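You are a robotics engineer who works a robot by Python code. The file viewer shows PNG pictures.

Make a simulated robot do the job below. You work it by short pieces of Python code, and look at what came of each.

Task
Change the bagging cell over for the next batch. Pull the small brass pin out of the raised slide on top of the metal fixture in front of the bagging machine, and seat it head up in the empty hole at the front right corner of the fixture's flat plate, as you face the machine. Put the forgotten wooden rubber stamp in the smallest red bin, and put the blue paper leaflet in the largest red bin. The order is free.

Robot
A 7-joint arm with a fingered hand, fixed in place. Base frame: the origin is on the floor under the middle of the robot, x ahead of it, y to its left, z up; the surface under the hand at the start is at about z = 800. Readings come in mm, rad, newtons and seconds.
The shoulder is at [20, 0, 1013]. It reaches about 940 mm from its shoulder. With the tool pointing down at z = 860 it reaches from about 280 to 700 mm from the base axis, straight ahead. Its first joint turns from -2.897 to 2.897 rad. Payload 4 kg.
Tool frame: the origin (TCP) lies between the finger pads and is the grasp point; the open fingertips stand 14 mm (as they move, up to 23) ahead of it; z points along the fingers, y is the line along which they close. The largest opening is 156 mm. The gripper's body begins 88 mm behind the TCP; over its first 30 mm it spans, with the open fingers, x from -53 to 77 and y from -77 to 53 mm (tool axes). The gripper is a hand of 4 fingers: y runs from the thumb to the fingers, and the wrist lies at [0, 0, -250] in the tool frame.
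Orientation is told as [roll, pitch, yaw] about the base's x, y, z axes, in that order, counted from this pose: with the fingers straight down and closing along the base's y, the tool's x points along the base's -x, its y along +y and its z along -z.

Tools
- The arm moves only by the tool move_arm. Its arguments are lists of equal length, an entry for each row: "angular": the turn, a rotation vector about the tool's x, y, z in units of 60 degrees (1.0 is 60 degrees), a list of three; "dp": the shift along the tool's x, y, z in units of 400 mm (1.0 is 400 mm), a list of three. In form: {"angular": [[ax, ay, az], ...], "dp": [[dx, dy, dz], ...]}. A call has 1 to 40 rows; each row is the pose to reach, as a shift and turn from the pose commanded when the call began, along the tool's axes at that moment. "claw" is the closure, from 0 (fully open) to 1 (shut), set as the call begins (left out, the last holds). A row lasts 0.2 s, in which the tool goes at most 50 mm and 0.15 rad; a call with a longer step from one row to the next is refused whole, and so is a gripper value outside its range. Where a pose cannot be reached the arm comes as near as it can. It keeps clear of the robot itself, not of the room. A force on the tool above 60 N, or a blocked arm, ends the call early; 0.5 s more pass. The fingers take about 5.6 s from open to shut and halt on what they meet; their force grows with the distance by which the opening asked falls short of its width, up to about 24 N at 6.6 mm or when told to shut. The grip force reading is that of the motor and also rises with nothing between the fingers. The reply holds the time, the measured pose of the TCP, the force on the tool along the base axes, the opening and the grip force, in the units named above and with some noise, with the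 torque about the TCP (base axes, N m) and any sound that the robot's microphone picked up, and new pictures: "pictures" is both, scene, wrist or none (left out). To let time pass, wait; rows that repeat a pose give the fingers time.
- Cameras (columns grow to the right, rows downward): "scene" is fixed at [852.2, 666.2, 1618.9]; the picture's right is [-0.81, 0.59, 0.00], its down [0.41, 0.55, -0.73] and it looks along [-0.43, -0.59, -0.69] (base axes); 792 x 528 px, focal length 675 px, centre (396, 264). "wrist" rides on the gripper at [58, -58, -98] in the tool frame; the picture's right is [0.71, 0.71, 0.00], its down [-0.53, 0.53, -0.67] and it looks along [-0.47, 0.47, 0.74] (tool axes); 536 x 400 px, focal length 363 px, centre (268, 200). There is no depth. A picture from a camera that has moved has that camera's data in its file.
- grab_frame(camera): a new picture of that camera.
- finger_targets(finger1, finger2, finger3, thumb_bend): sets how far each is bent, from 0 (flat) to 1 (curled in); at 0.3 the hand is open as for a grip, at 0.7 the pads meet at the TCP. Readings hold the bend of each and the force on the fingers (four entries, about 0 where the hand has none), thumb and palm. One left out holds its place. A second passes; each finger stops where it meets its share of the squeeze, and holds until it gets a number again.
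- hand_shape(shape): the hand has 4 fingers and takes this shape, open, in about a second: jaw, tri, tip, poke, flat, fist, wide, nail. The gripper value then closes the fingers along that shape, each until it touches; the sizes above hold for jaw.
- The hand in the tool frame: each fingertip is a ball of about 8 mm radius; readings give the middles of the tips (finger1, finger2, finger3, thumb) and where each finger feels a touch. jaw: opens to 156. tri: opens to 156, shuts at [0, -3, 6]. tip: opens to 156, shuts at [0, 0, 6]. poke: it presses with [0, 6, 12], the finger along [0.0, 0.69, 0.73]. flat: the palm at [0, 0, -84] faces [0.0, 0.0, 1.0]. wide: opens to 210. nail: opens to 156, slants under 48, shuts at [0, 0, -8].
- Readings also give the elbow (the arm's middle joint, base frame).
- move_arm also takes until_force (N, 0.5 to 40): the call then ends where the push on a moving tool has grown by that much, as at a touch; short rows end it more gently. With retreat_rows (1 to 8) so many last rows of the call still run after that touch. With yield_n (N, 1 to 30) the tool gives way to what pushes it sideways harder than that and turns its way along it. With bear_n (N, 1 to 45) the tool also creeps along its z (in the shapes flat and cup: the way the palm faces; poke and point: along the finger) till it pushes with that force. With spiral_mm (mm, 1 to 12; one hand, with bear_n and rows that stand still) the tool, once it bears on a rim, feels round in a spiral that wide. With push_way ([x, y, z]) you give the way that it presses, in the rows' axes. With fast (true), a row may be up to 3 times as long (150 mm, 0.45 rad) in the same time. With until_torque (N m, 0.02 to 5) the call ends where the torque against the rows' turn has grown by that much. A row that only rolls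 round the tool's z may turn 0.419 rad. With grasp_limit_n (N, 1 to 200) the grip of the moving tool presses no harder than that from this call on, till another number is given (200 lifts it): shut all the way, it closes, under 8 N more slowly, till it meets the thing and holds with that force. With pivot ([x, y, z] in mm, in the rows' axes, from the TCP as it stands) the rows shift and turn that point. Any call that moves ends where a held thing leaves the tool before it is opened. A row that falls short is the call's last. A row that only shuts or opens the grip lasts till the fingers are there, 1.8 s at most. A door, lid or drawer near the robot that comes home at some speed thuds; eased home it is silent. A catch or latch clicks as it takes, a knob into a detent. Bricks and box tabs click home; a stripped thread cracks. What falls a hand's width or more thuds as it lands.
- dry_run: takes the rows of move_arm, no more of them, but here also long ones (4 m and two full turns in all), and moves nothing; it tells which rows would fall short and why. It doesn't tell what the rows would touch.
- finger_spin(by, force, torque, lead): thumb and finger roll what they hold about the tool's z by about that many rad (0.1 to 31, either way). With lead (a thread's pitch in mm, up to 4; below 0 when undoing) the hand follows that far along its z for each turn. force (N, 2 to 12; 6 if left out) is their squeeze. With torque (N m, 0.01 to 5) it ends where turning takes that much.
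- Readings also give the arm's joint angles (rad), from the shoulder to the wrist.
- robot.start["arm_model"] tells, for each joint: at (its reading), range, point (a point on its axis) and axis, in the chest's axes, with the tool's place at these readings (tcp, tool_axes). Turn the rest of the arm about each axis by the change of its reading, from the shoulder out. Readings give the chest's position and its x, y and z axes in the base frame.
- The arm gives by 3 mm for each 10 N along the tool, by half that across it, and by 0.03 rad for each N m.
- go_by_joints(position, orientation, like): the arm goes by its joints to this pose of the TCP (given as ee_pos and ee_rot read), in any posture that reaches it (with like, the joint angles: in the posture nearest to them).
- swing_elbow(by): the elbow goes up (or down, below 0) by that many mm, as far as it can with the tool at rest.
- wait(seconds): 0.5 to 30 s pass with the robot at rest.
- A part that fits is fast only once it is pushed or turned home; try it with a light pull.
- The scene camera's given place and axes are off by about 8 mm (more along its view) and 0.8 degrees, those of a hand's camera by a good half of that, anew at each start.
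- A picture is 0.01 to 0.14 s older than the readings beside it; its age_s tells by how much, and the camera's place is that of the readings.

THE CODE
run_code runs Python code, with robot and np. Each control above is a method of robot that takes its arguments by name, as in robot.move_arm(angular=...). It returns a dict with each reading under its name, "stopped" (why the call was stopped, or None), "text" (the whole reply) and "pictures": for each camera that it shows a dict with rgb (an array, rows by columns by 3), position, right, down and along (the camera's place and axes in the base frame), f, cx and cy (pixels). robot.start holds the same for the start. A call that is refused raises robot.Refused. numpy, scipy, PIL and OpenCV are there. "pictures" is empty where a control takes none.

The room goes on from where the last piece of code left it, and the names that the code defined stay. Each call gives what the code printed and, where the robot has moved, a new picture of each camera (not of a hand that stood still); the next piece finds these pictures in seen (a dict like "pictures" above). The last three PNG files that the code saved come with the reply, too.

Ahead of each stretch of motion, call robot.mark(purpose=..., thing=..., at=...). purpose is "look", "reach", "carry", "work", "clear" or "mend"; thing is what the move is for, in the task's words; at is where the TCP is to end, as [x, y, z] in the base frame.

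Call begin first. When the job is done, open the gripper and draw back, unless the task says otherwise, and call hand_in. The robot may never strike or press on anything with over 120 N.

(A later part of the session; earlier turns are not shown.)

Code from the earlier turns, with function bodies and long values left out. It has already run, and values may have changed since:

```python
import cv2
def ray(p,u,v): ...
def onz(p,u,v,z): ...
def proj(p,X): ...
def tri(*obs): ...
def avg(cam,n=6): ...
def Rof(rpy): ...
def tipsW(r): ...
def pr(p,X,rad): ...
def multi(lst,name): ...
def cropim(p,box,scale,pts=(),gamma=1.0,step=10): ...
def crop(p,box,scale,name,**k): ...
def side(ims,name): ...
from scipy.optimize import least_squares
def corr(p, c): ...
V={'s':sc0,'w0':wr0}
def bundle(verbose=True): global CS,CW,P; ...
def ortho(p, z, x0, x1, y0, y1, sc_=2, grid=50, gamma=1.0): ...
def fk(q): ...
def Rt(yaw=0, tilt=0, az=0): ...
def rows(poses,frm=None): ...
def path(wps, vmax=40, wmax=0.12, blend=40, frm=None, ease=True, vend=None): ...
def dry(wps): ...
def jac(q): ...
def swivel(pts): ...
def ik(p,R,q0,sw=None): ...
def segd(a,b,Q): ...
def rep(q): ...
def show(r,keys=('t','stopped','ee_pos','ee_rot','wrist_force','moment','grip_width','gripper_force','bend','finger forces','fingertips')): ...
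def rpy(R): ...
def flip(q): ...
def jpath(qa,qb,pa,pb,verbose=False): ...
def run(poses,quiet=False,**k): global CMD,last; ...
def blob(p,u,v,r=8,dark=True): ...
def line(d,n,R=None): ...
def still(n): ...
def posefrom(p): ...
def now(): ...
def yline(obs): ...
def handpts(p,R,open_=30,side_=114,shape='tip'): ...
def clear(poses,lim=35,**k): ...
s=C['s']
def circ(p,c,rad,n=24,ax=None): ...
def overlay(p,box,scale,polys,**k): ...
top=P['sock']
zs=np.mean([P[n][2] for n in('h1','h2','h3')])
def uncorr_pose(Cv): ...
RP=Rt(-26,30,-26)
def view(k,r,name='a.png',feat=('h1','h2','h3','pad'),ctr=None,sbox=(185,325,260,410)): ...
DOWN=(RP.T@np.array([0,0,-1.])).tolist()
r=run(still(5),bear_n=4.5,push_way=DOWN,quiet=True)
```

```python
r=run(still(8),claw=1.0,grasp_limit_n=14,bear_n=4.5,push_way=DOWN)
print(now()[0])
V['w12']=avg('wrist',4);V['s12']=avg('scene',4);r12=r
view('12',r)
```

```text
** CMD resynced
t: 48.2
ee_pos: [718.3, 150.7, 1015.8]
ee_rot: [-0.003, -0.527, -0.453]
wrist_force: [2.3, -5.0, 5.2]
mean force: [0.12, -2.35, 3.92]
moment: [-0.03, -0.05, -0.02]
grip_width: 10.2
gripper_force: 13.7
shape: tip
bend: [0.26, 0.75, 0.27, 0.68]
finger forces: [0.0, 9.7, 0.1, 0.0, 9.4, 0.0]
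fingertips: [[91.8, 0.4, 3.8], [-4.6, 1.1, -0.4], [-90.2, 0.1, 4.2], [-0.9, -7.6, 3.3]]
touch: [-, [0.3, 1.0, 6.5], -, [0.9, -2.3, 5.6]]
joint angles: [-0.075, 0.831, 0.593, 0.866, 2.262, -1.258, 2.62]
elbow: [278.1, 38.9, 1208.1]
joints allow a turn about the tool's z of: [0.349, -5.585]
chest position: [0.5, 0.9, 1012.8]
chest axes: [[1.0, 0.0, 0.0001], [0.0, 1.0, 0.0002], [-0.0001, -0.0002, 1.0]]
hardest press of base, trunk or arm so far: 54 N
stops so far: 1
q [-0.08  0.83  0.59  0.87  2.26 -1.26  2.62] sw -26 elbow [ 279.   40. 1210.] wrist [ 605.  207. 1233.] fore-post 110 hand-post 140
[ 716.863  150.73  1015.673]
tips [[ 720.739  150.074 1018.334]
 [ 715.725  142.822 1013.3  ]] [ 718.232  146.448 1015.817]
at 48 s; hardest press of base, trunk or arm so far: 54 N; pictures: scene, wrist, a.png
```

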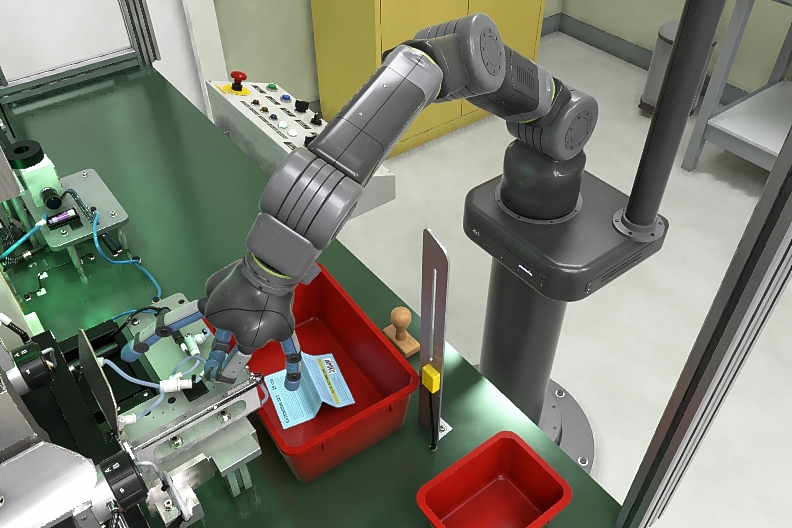

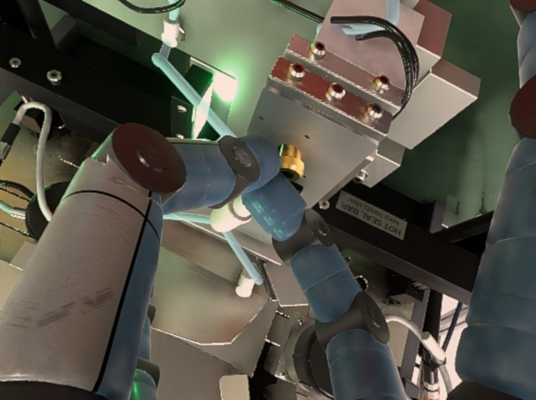

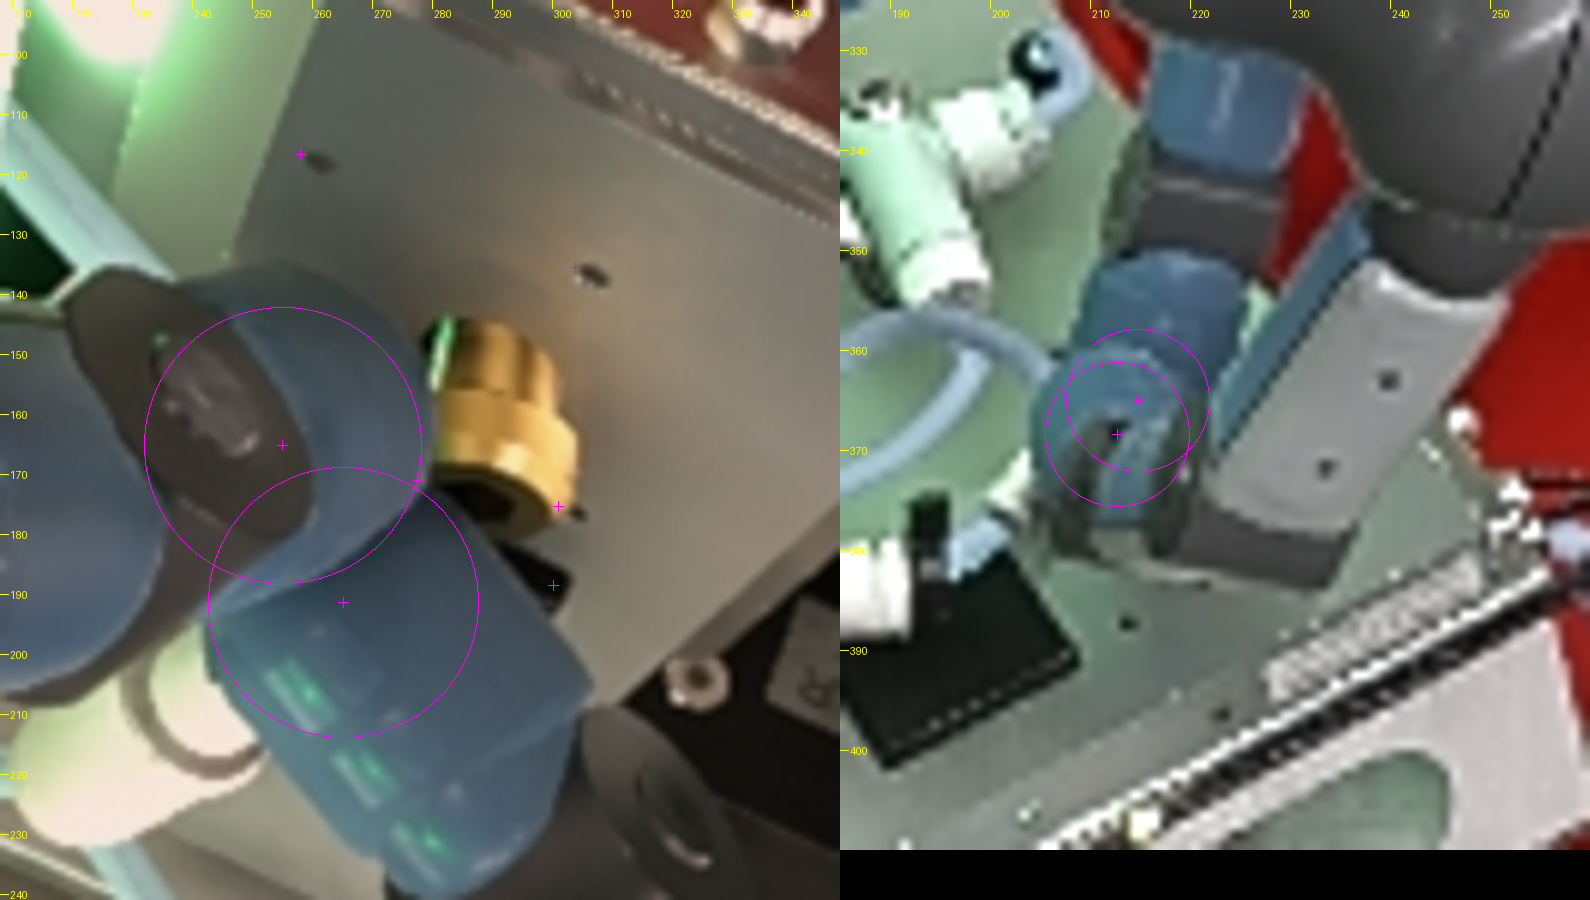

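```python
robot.mark(purpose='mend',thing='small brass pin',at=[712,153,1040])
CMD=[now()[0],RP]
ps=path([(np.array([712,153,1040.]),RP)],vmax=6)
r=run(ps,claw=0.8,quiet=True);print(r['stopped'],now()[0],r['finger forces'])
r=robot.hand_shape(shape='nail');print(r['stopped'],r['fingertips'],r['finger forces'])
r=run(still(3),claw=0.85)
V['w13']=avg('wrist',4);V['s13']=avg('scene',4);r13=r
view('13',r,sbox=(185,305,270,400))
```

```text
None [ 709.717  156.047 1038.449] [0.0, 0.0, 0.0, 0.0, 0.1, 0.0]
None [[114.4, -0.4, -10.9], [-0.1, 85.6, 6.8], [-114.2, 0.2, -11.3], [0.5, -84.6, 6.9]] [0.0, 0.0, 0.0, 0.0, 0.0, 0.0]
t: 54.2
ee_pos: [710.5, 155.8, 1038.6]
ee_rot: [-0.002, -0.523, -0.452]
wrist_force: [1.2, 0.6, -0.5]
mean force: [-0.14, -0.03, -0.05]
moment: [0.02, 0.02, 0.02]
grip_width: 22.6
gripper_force: 0.0
shape: nail
bend: [0.06, 0.7, 0.07, 0.58]
finger forces: [0.1, 0.0, 0.0, 0.0, 0.0, 0.0]
fingertips: [[112.3, 0.3, -8.8], [0.4, 19.4, -8.4], [-112.1, -0.2, -9.2], [0.2, -19.8, -7.4]]
joint angles: [-0.089, 0.817, 0.604, 0.826, 2.272, -1.307, 2.597]
elbow: [274.3, 43.9, 1215.2]
joints allow a turn about the tool's z of: [0.349, -5.585]
chest position: [0.6, 1.0, 1012.8]
chest axes: [[1.0, 0.0, 0.0], [0.0, 1.0, 0.0], [0.0, 0.0, 1.0]]
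hardest press of base, trunk or arm so far: 54 N
stops so far: 1
q [-0.09  0.82  0.6   0.83  2.27 -1.31  2.6 ] sw -26 elbow [ 276.   44. 1213.] wrist [ 599.  211. 1256.] fore-post 119 hand-post 146
tips [[ 713.991  175.435 1045.485]
 [ 697.503  139.864 1044.775]] [ 705.747  157.649 1045.13 ]
at 54 s; hardest press of base, trunk or arm so far: 54 N; pictures: scene, wrist, a.png
```

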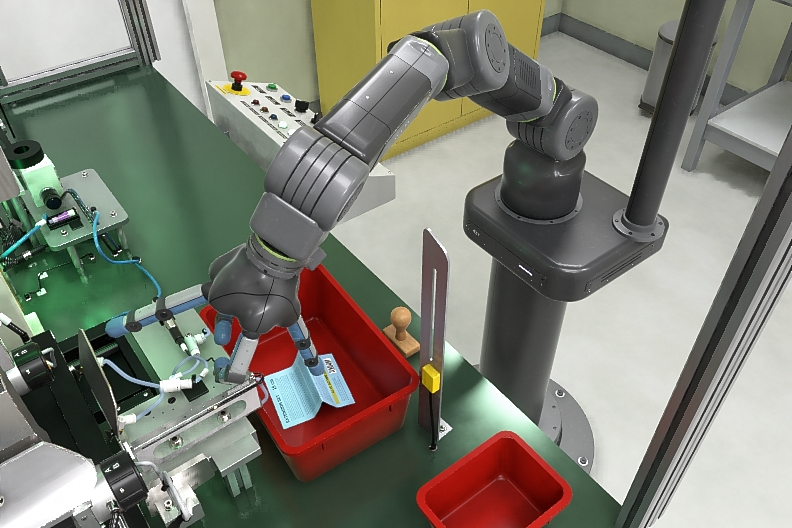

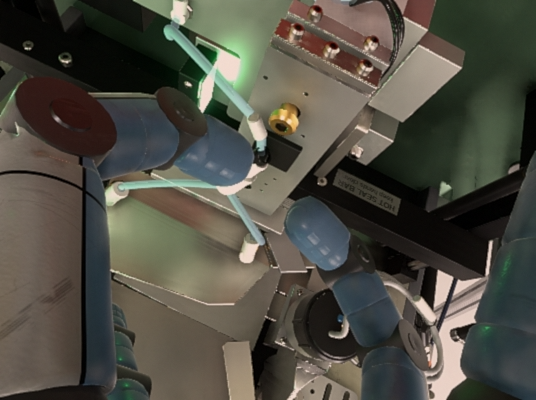

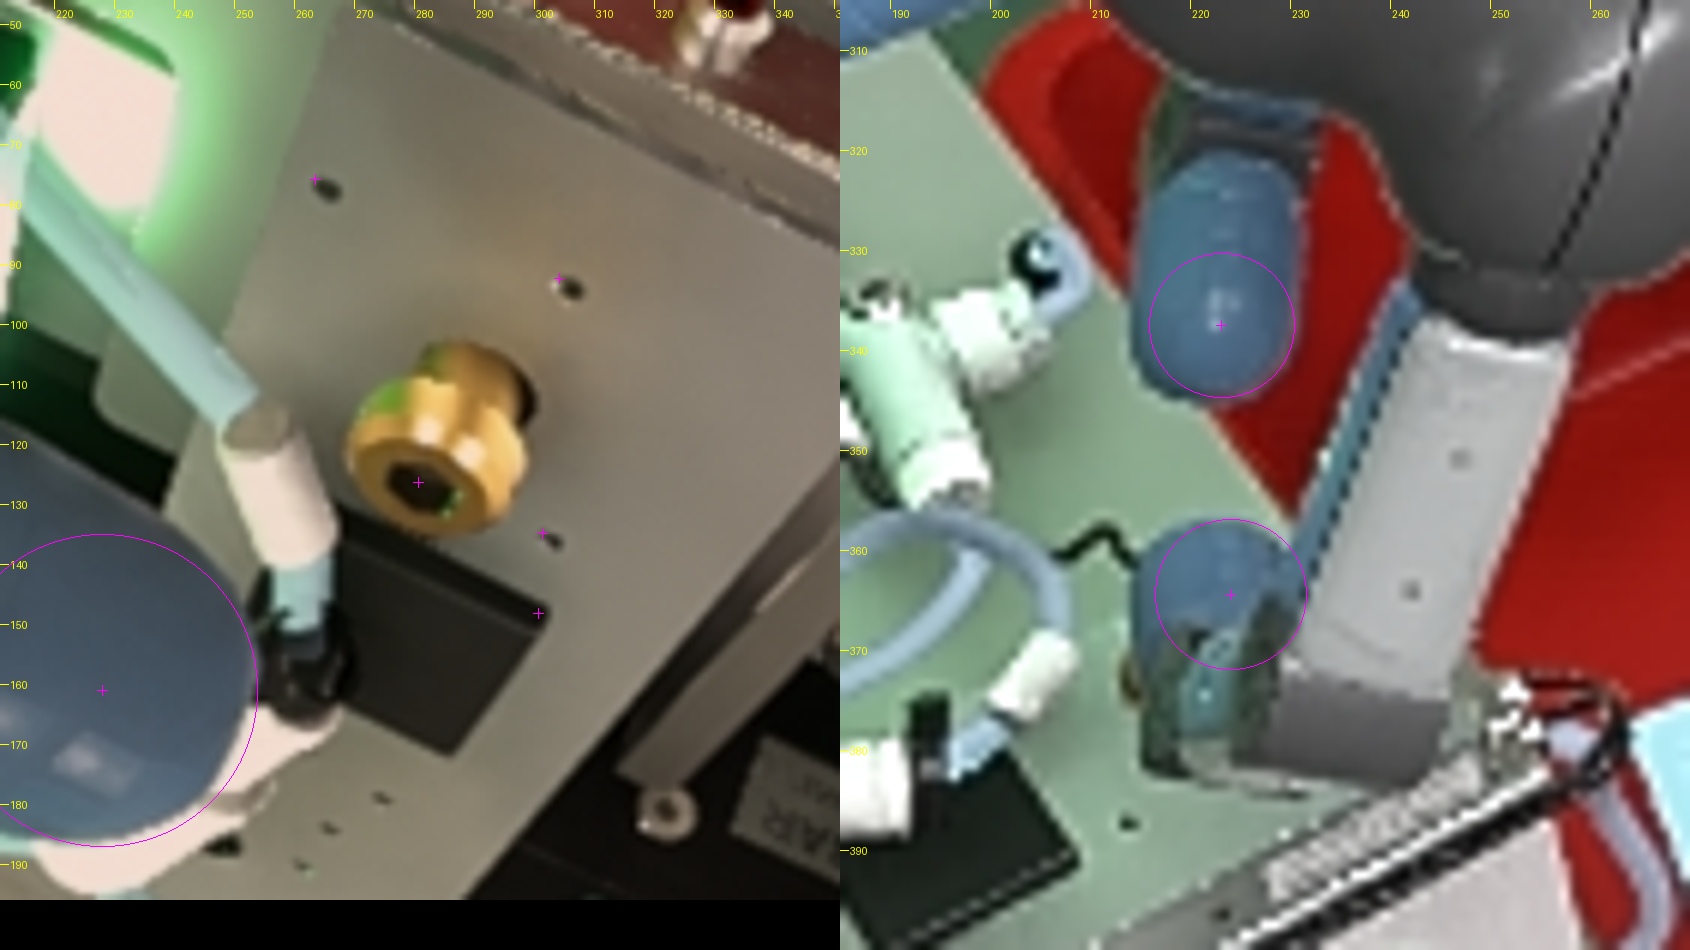

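```python
def truepose(p,names=('h1','h2','h3'),verbose=True):
    w_=corr(p,CW);obs=[]
    for n in names:
        u,v=proj(w_,P[n]);g=cv2.GaussianBlur(p['rgb'].astype('f4').mean(2),(0,0),1.0)-cv2.GaussianBlur(p['rgb'].astype('f4').mean(2),(0,0),2.2)
        u0,v0=int(u)-4,int(v)-4;sub=g[v0:v0+9,u0:u0+9];j,i=np.unravel_index(sub.argmin(),sub.shape);j+=v0;i+=u0
        du=(g[j,i-1]-g[j,i+1])/(2*(g[j,i-1]-2*g[j,i]+g[j,i+1]));dv=(g[j-1,i]-g[j+1,i])/(2*(g[j-1,i]-2*g[j,i]+g[j+1,i]))
        obs.append((n,np.array([i+.5+du,j+.5+dv])))
        if verbose:print(n,obs[-1][1],obs[-1][1]-(u,v))
    o=least_squares(lambda t:np.r_[np.ravel([(proj(w_,P[n]-t)-uv)/.3 for n,uv in obs]),t/1.0],np.zeros(3),loss='soft_l1')
    pn=posefrom(p);w_['position']=w_['position']+o.x
    if verbose:print('offset',o.x)
    return [pn[0]+o.x,pn[1]],w_
tp,w13=truepose(V['w13']);print(onz(w13,280.8,127.5,top[2]))
NM=np.array([0,0,-5.5]);G=np.array([716.35,150.5,zs+7])-RP@NM;print(G)
CMD=[tp[0],RP]
robot.mark(purpose='reach',thing='small brass pin',at=G.round(1).tolist())
ps=path([(G+[-1,0.5,18],RP),(G+[0,0,5],RP)],vmax=7,blend=8);clear(ps+[(G,RP)],open_=21,side_=112)
r=run(ps+[ps[-1]])
V['w14']=avg('wrist',4);V['s14']=avg('scene',4);r14=r
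tp,w14=truepose(V['w14']);print('grip point',tp[0]+tp[1]@NM)
view('14',r)
```

```text
h1 [306.531  94.269] [2.357 1.802]
h2 [265.585  77.655] [1.95  1.708]
h3 [303.474 136.277] [2.07  1.427]
offset [ 0.145 -1.025 -0.373]
[ 716.564  150.018 1011.125]
[ 718.822  149.294 1004.118]
8 rows [(('f2', 'slide'), (-10, 7)), (('th', 'slide'), (-10, 7)), (('f2', 'fit'), (-1, 4)), (('th', 'fit'), (1, 5)), (('f3', 'vplate'), (8, 6)), (('th', 'cable'), (18, 7)), (('f3', 'tube'), (20, 7)), (('f1', 'cable'), (26, 7)), (('f2', 'cable'), (29, 7)), (('f2', 'tube'), (31, 7))]
t: 56.0
ee_pos: [719.3, 151.3, 1011.0]
ee_rot: [-0.002, -0.523, -0.451]
wrist_force: [-0.2, -0.1, 0.3]
moment: [0.0, 0.0, 0.01]
grip_width: 22.7
gripper_force: 0.2
shape: nail
bend: [0.04, 0.7, 0.04, 0.58]
finger forces: [0.0, 0.1, 0.0, 0.1, 0.0, 0.0]
fingertips: [[114.0, 0.4, -11.5], [0.4, 19.4, -8.4], [-114.7, 0.1, -11.1], [0.2, -19.8, -7.4]]
joint angles: [-0.072, 0.843, 0.595, 0.864, 2.262, -1.25, 2.616]
elbow: [281.9, 39.4, 1207.5]
joints allow a turn about the tool's z of: [0.349, -5.585]
chest position: [0.6, 1.0, 1012.8]
chest axes: [[1.0, 0.0, 0.0], [0.0, 1.0, 0.0], [0.0, 0.0, 1.0]]
hardest press of base, trunk or arm so far: 54 N
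stops so far: 1
q [-0.07  0.84  0.6   0.86  2.26 -1.25  2.62] sw -26 elbow [ 282.   40. 1207.] wrist [ 608.  205. 1226.] fore-post 108 hand-post 140
h1 [303.405 147.712] [-1.161 -0.97 ]
h2 [256.981 128.519] [-0.697 -0.905]
h3 [300.436 186.946] [-0.963 -0.501]
offset [-0.1    0.403  0.19 ]
grip point [ 715.399  150.594 1015.351]
tips [[ 722.365  168.432 1017.408]
 [ 705.84   132.877 1016.775]] [ 714.102  150.655 1017.091]
at 56 s; hardest press of base, trunk or arm so far: 54 N; pictures: scene, wrist, a.png
```

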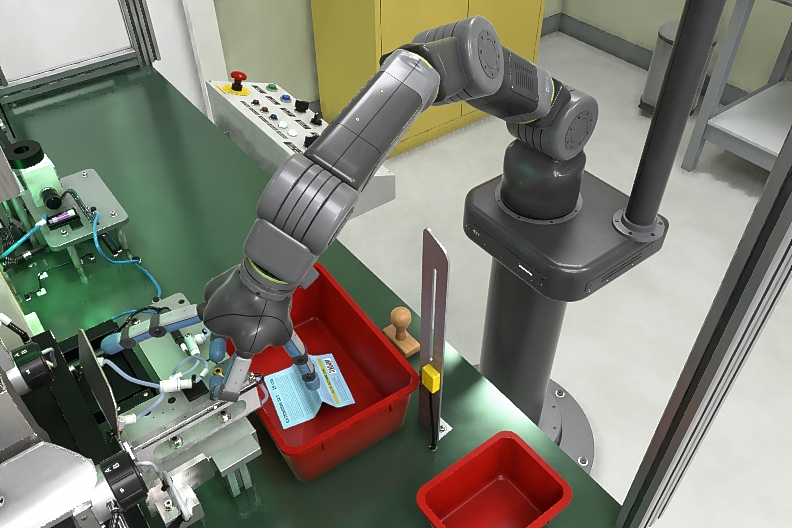

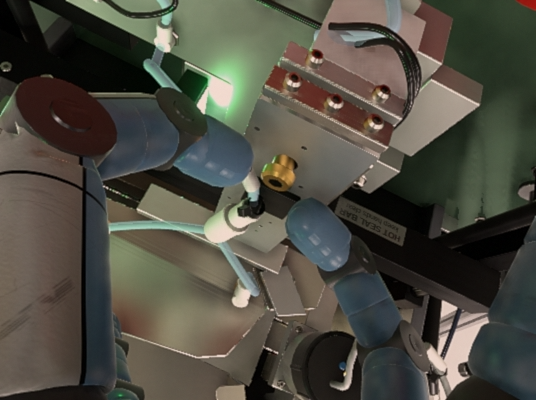

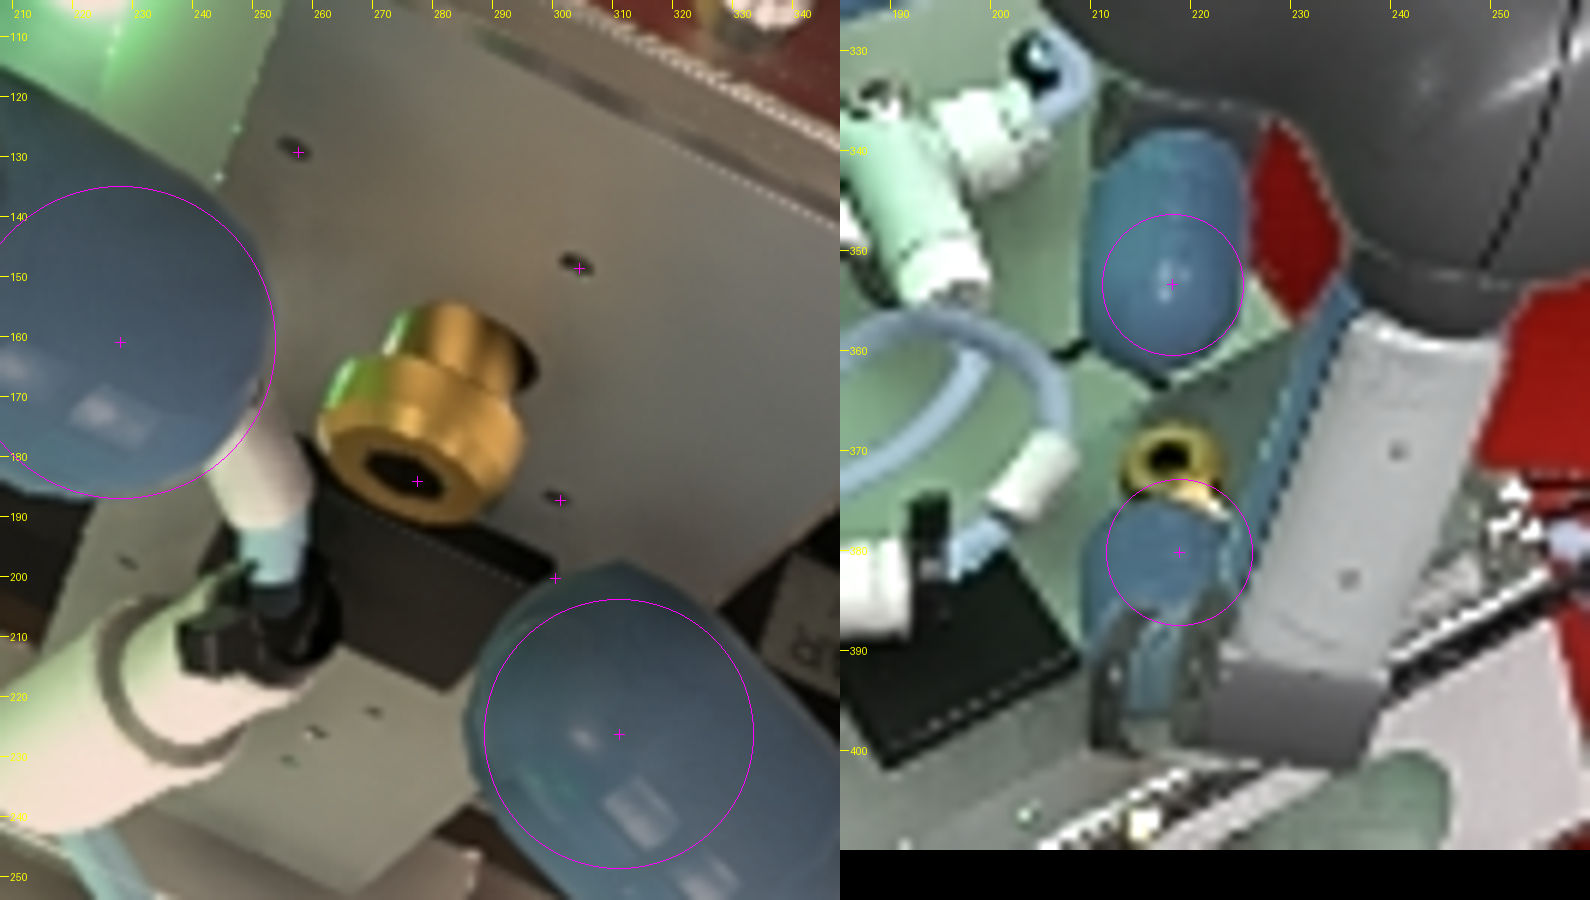

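```python
r=run(line((0.6,-0.3,-10),8),until_force=2.5)
V['w15']=avg('wrist',4);V['s15']=avg('scene',4);r15=r
tp,w15=truepose(V['w15']);print('grip point',tp[0]+tp[1]@NM)
for t in r.get('touch') or []:
    if t:print('touch',tp[0]+tp[1]@t)
view('15',r)
```

```text
** CMD resynced
t: 57.8
ee_pos: [720.6, 149.3, 1005.1]
ee_rot: [-0.002, -0.522, -0.452]
wrist_force: [0.1, 0.5, 0.8]
moment: [-0.01, 0.01, -0.02]
grip_width: 23.3
gripper_force: 0.1
shape: nail
bend: [0.04, 0.7, 0.04, 0.58]
finger forces: [0.0, 0.0, 0.0, 0.0, 0.8, 0.0]
fingertips: [[114.0, 0.4, -11.5], [0.4, 19.4, -8.4], [-114.7, 0.1, -11.1], [-0.8, -20.3, -7.4]]
touch: [-, -, -, [4.7, -15.1, -0.7]]
joint angles: [-0.068, 0.845, 0.593, 0.876, 2.26, -1.239, 2.623]
elbow: [281.7, 40.9, 1202.9]
joints allow a turn about the tool's z of: [0.349, -5.585]
chest position: [0.6, 1.0, 1012.8]
chest axes: [[1.0, 0.0, 0.0], [0.0, 1.0, 0.0], [0.0, 0.0, 1.0]]
hardest press of base, trunk or arm so far: 54 N
stops so far: 1
stopped in row 7: the force on the tool changed by as much as was asked; the commanded pose now lies on the row's line, as far along as the tool got
q [-0.07  0.84  0.59  0.88  2.26 -1.24  2.62] sw -26 elbow [ 282.   39. 1206.] wrist [ 608.  204. 1221.] fore-post 106 hand-post 139
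h1 [300.658 162.419] [1.096 1.301]
h2 [252.357 142.756] [0.992 1.41 ]
h3 [297.766 199.737] [0.591 1.116]
offset [-0.141 -0.46  -0.205]
grip point [ 716.279  149.821 1009.321]
touch [ 708.169  136.959 1002.846]
tips [[ 723.283  168.52  1011.8  ]
 [ 707.326  132.135 1011.612]] [ 715.305  150.328 1011.706]
at 58 s; hardest press of base, trunk or arm so far: 54 N; pictures: scene, wrist, a.png
```

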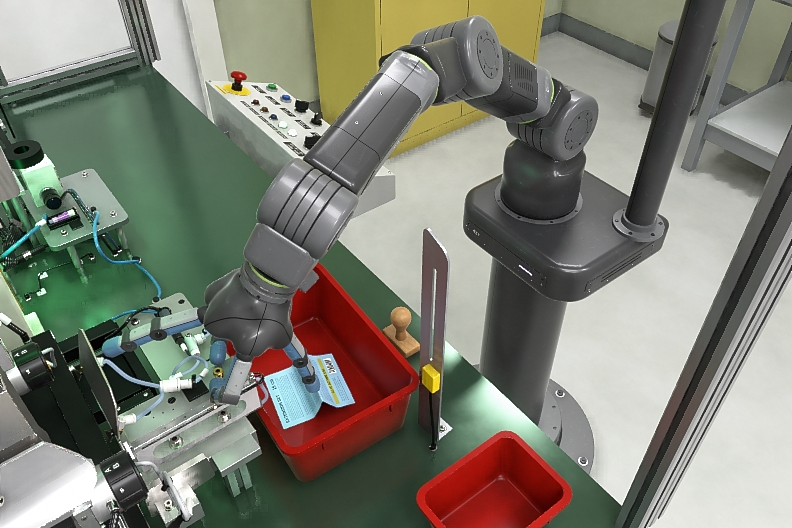

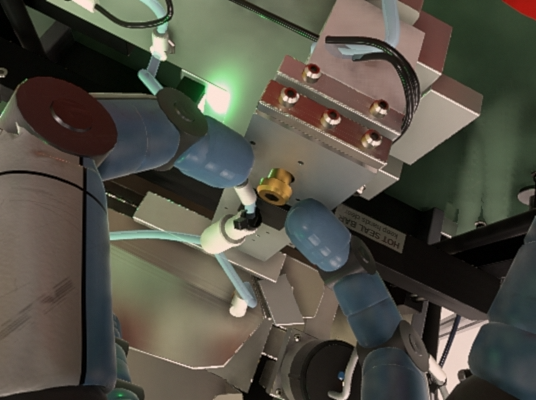

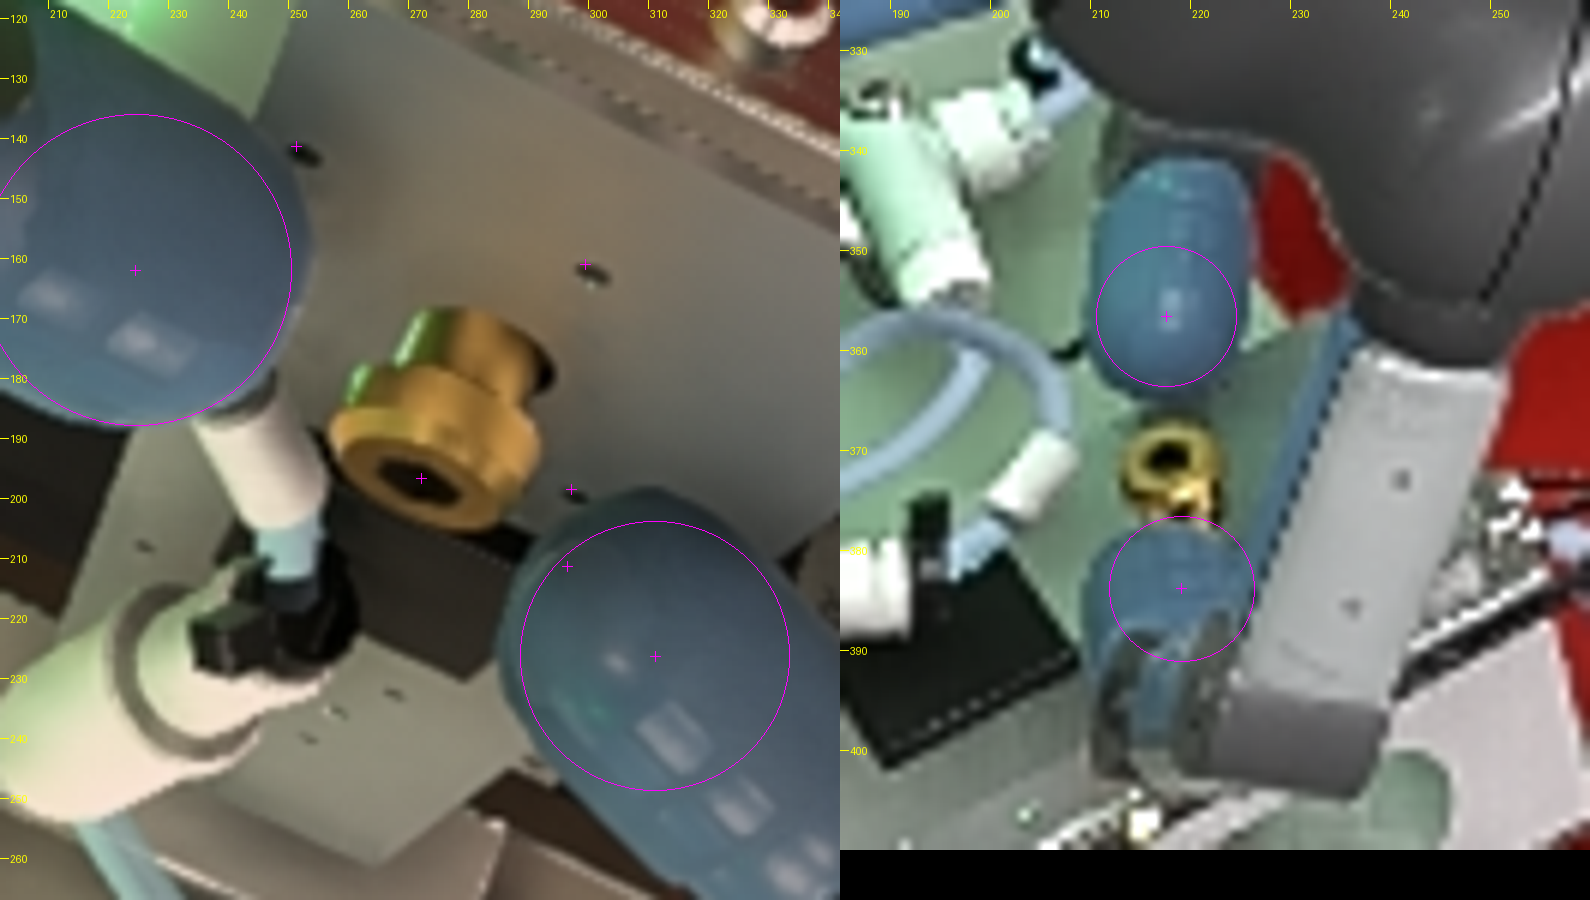

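```python
r=run(still(9),claw=1.0,grasp_limit_n=7)
V['w16']=avg('wrist',4);V['s16']=avg('scene',4);r16=r
tp,w16=truepose(V['w16'],('h1',));print('grip point',tp[0]+tp[1]@NM)
for t in r.get('touch') or []:
    if t:print('touch',tp[0]+tp[1]@t)
view('16',r)
```

```text
t: 61.0
ee_pos: [720.3, 150.6, 1004.5]
ee_rot: [-0.004, -0.524, -0.451]
wrist_force: [0.3, 1.6, 1.0]
mean force: [0.69, 1.32, 0.51]
moment: [-0.01, 0.0, -0.01]
grip_width: 8.8
gripper_force: 7.0
shape: nail
bend: [0.26, 0.75, 0.26, 0.6]
finger forces: [0.1, 5.9, 0.0, 0.0, 4.1, 0.0]
fingertips: [[89.4, 0.1, 4.4], [0.0, 8.8, -8.8], [-90.0, 0.3, 5.1], [0.0, -13.6, -9.4]]
touch: [-, [0.1, 2.8, -7.4], -, [1.4, -8.4, -7.3]]
joint angles: [-0.072, 0.846, 0.593, 0.871, 2.258, -1.241, 2.623]
elbow: [284.3, 41.2, 1206.2]
joints allow a turn about the tool's z of: [0.349, -5.585]
chest position: [0.6, 1.0, 1012.8]
chest axes: [[1.0, 0.0, 0.0], [0.0, 1.0, 0.0], [0.0, 0.0, 1.0]]
hardest press of base, trunk or arm so far: 54 N
stops so far: 1
q [-0.07  0.85  0.59  0.87  2.26 -1.24  2.62] sw -26 elbow [ 282.   40. 1206.] wrist [ 608.  206. 1222.] fore-post 106 hand-post 139
h1 [296.797 160.325] [ 0.213 -3.852]
offset [0.43  0.458 1.034]
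grip point [ 715.901  151.143 1009.671]
touch [ 716.19   154.12  1011.257]
touch [ 710.338  144.508 1010.554]
tips [[ 717.826  159.333 1011.466]
 [ 707.789  139.307 1012.055]] [ 712.807  149.32  1011.76 ]
at 61 s; hardest press of base, trunk or arm so far: 54 N; pictures: scene, wrist, a.png
```

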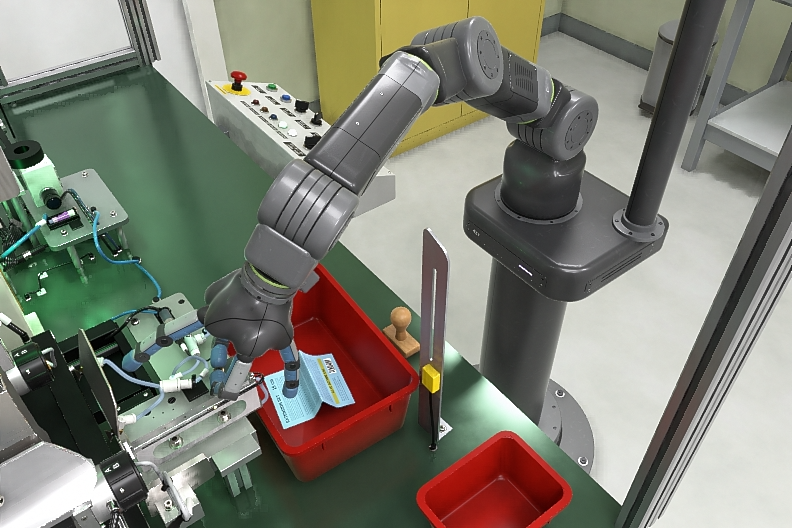

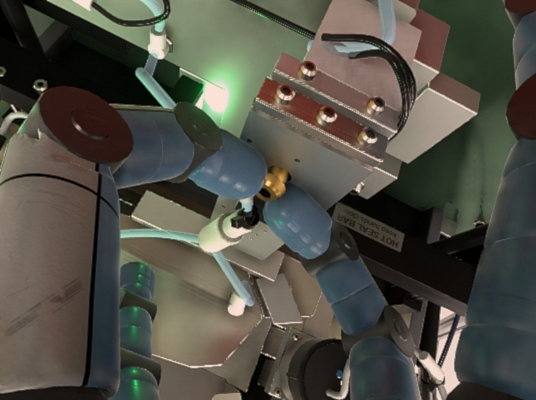

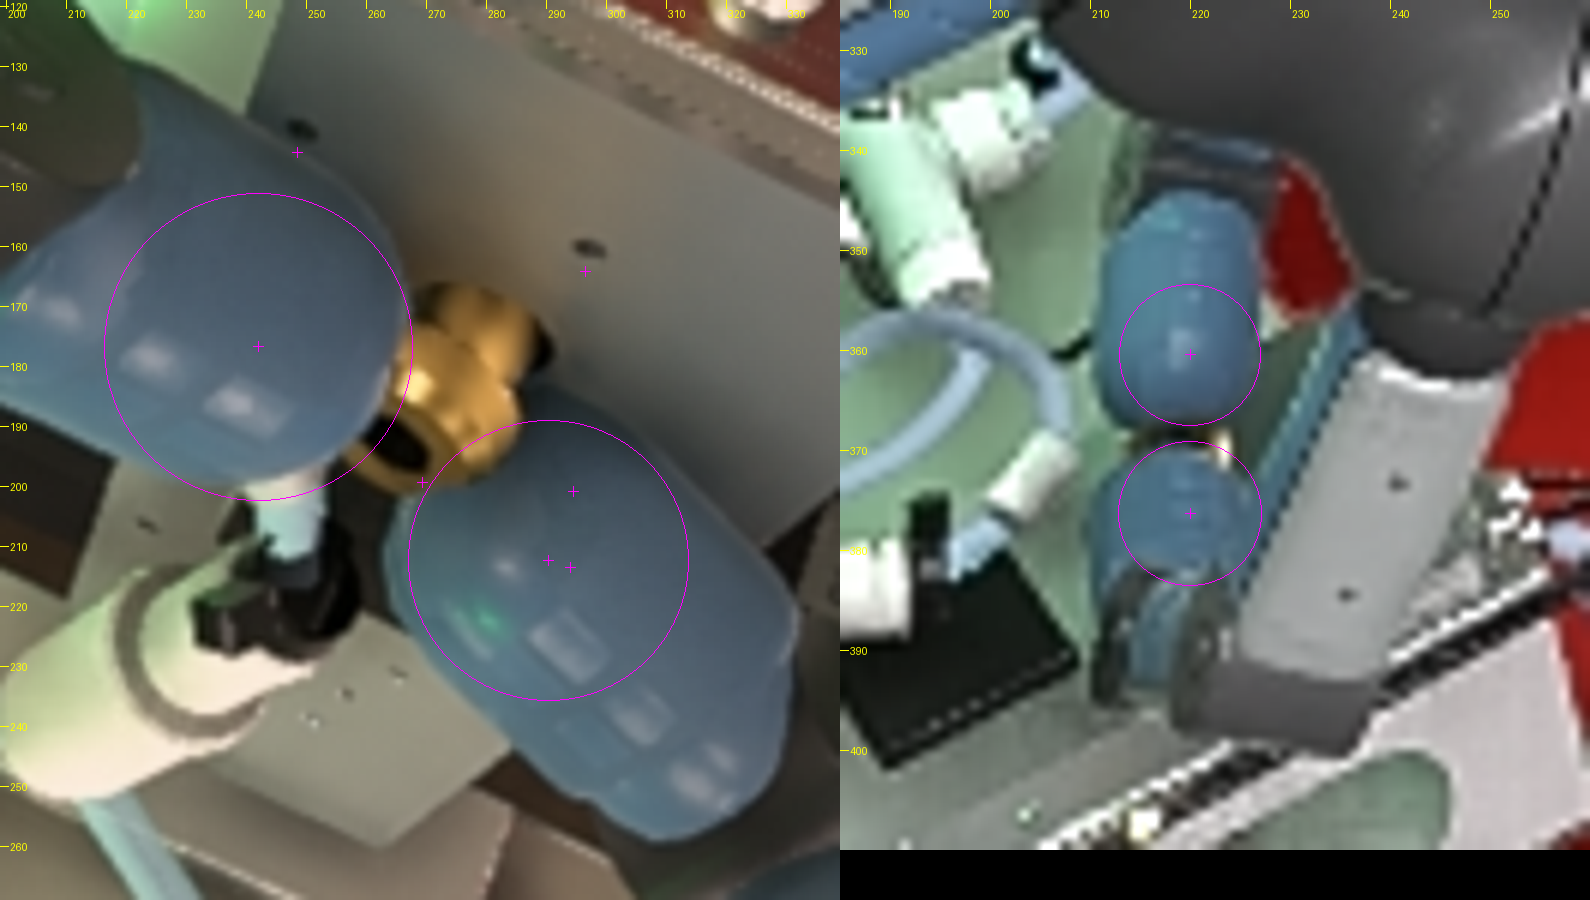

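```python
tp,w16=truepose(V['w16'],('h1','h2'));print('grip point',tp[0]+tp[1]@NM)
def pinpolys(p,tp_,ax,L=9):
    ax=np.array(ax,float);ax/=np.linalg.norm(ax)
    return [circ(p,tp_,2.4,ax=ax),circ(p,tp_,4.8,ax=ax),circ(p,tp_-ax*1.0,5.8,ax=ax),circ(p,tp_-ax*4,5.8,ax=ax),circ(p,tp_-ax*L,3.7,ax=ax)]
H0=np.array([top[0],top[1],zs])
t16=onz(w16,264.8,192.8,top[2]);print(t16,t16-H0)
t15=onz(w15,271.8,197.2,top[2]);print(t15,t15-H0)
side([overlay(w16,(245,155,300,210),14,pinpolys(w16,t16,t16-H0+[0,0,1])+[circ(w16,H0,4.4)]),overlay(w15,(245,155,300,210),14,pinpolys(w15,t15,t15-H0+[0,0,6])+[circ(w15,H0,4.4)])],'a.png')
side([cropim(w16,(245,155,300,210),14,gamma=.7),cropim(w15,(245,155,300,210),14,gamma=.7)],'b.png')
```

```text
h1 [296.797 160.325] [ 0.213 -3.852]
h2 [248.844 140.573] [ 0.22  -3.803]
offset [0.413 0.455 1.043]
grip point [ 715.884  151.14  1009.68 ]
[ 715.811  148.861 1011.125] [-0.549 -1.975  9.244]
[ 716.194  150.29  1011.125] [-0.165 -0.545  9.244]
at 61 s; hardest press of base, trunk or arm so far: 54 N; pictures: a.png, b.png
```

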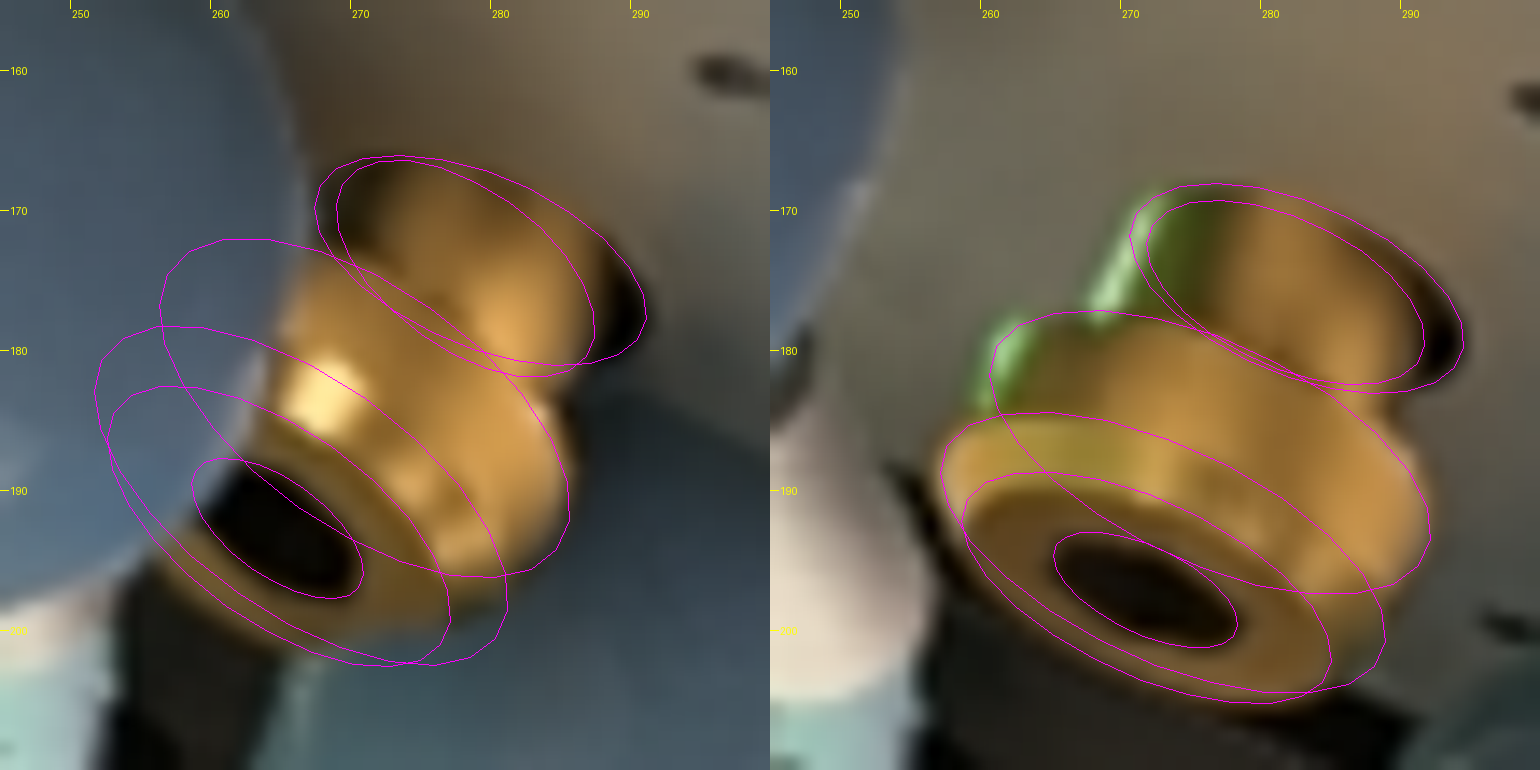

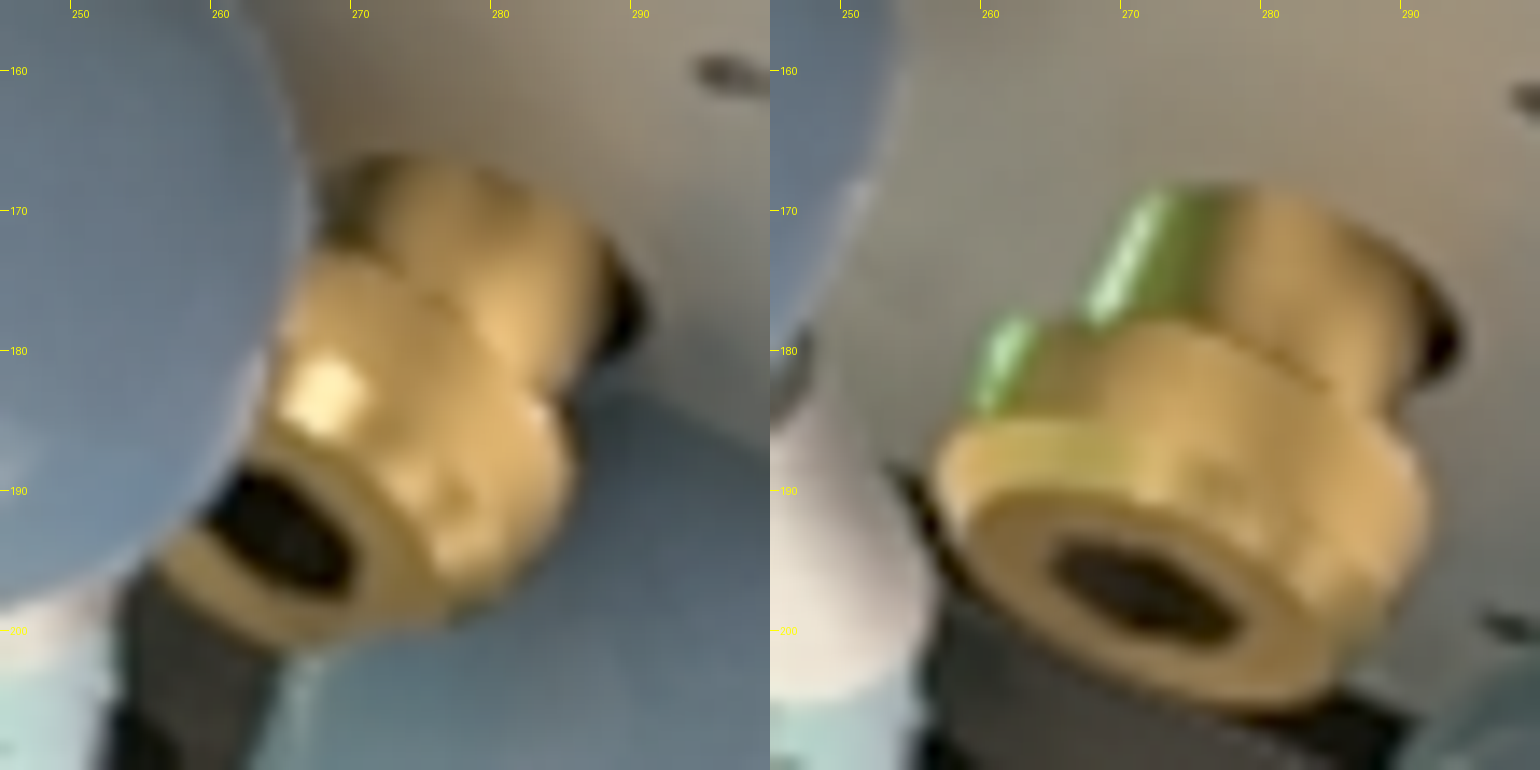

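```python
robot.mark(purpose='work',thing='small brass pin',at=[720,152,1030])
CMD=[tp[0],RP];yv=RP[:,1];p0=CMD[0].copy()
ps=[(p0+yv*a+[0,0,b],RP) for a,b in [(0.8,0),(1.6,0),(2,0.5),(2,1.5),(2,2.5),(2,3.5),(2,3.5)]]
r=run(ps)
V['w17']=avg('wrist',4);V['s17']=avg('scene',4);r17=r
tp,w17=truepose(V['w17'],('h1','h2'));print('grip point',tp[0]+tp[1]@NM)
view('17',r)
```

```text
t: 62.7
ee_pos: [720.9, 150.9, 1008.6]
ee_rot: [-0.003, -0.524, -0.453]
wrist_force: [-0.1, -1.2, 0.8]
moment: [0.01, 0.02, -0.04]
grip_width: 8.3
gripper_force: 7.2
shape: nail
bend: [0.26, 0.75, 0.26, 0.6]
finger forces: [0.0, 4.1, 0.0, 0.0, 5.3, 0.1]
fingertips: [[89.4, 0.1, 4.4], [0.7, 8.1, -8.9], [-90.0, 0.3, 5.1], [-0.2, -15.0, -8.5]]
touch: [-, [-0.9, 1.0, -7.9], -, [0.6, -8.9, -6.5]]
joint angles: [-0.077, 0.848, 0.593, 0.855, 2.26, -1.251, 2.618]
elbow: [281.6, 39.7, 1205.3]
joints allow a turn about the tool's z of: [0.349, -5.585]
chest position: [0.6, 1.0, 1012.8]
chest axes: [[1.0, 0.0, 0.0], [0.0, 1.0, 0.0], [0.0, 0.0, 1.0]]
hardest press of base, trunk or arm so far: 54 N
stops so far: 1
q [-0.08  0.85  0.59  0.86  2.26 -1.25  2.62] sw -26 elbow [ 282.   41. 1205.] wrist [ 608.  207. 1226.] fore-post 107 hand-post 141
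h1 [298.525 149.571] [ 4.243 -0.32 ]
h2 [250.81  129.446] [ 4.189 -0.904]
offset [ 0.647 -1.114  0.476]
grip point [ 716.79   152.065 1013.07 ]
tips [[ 717.605  161.476 1015.178]
 [ 708.411  140.262 1015.315]] [ 713.008  150.869 1015.246]
at 63 s; hardest press of base, trunk or arm so far: 54 N; pictures: scene, wrist, a.png
```

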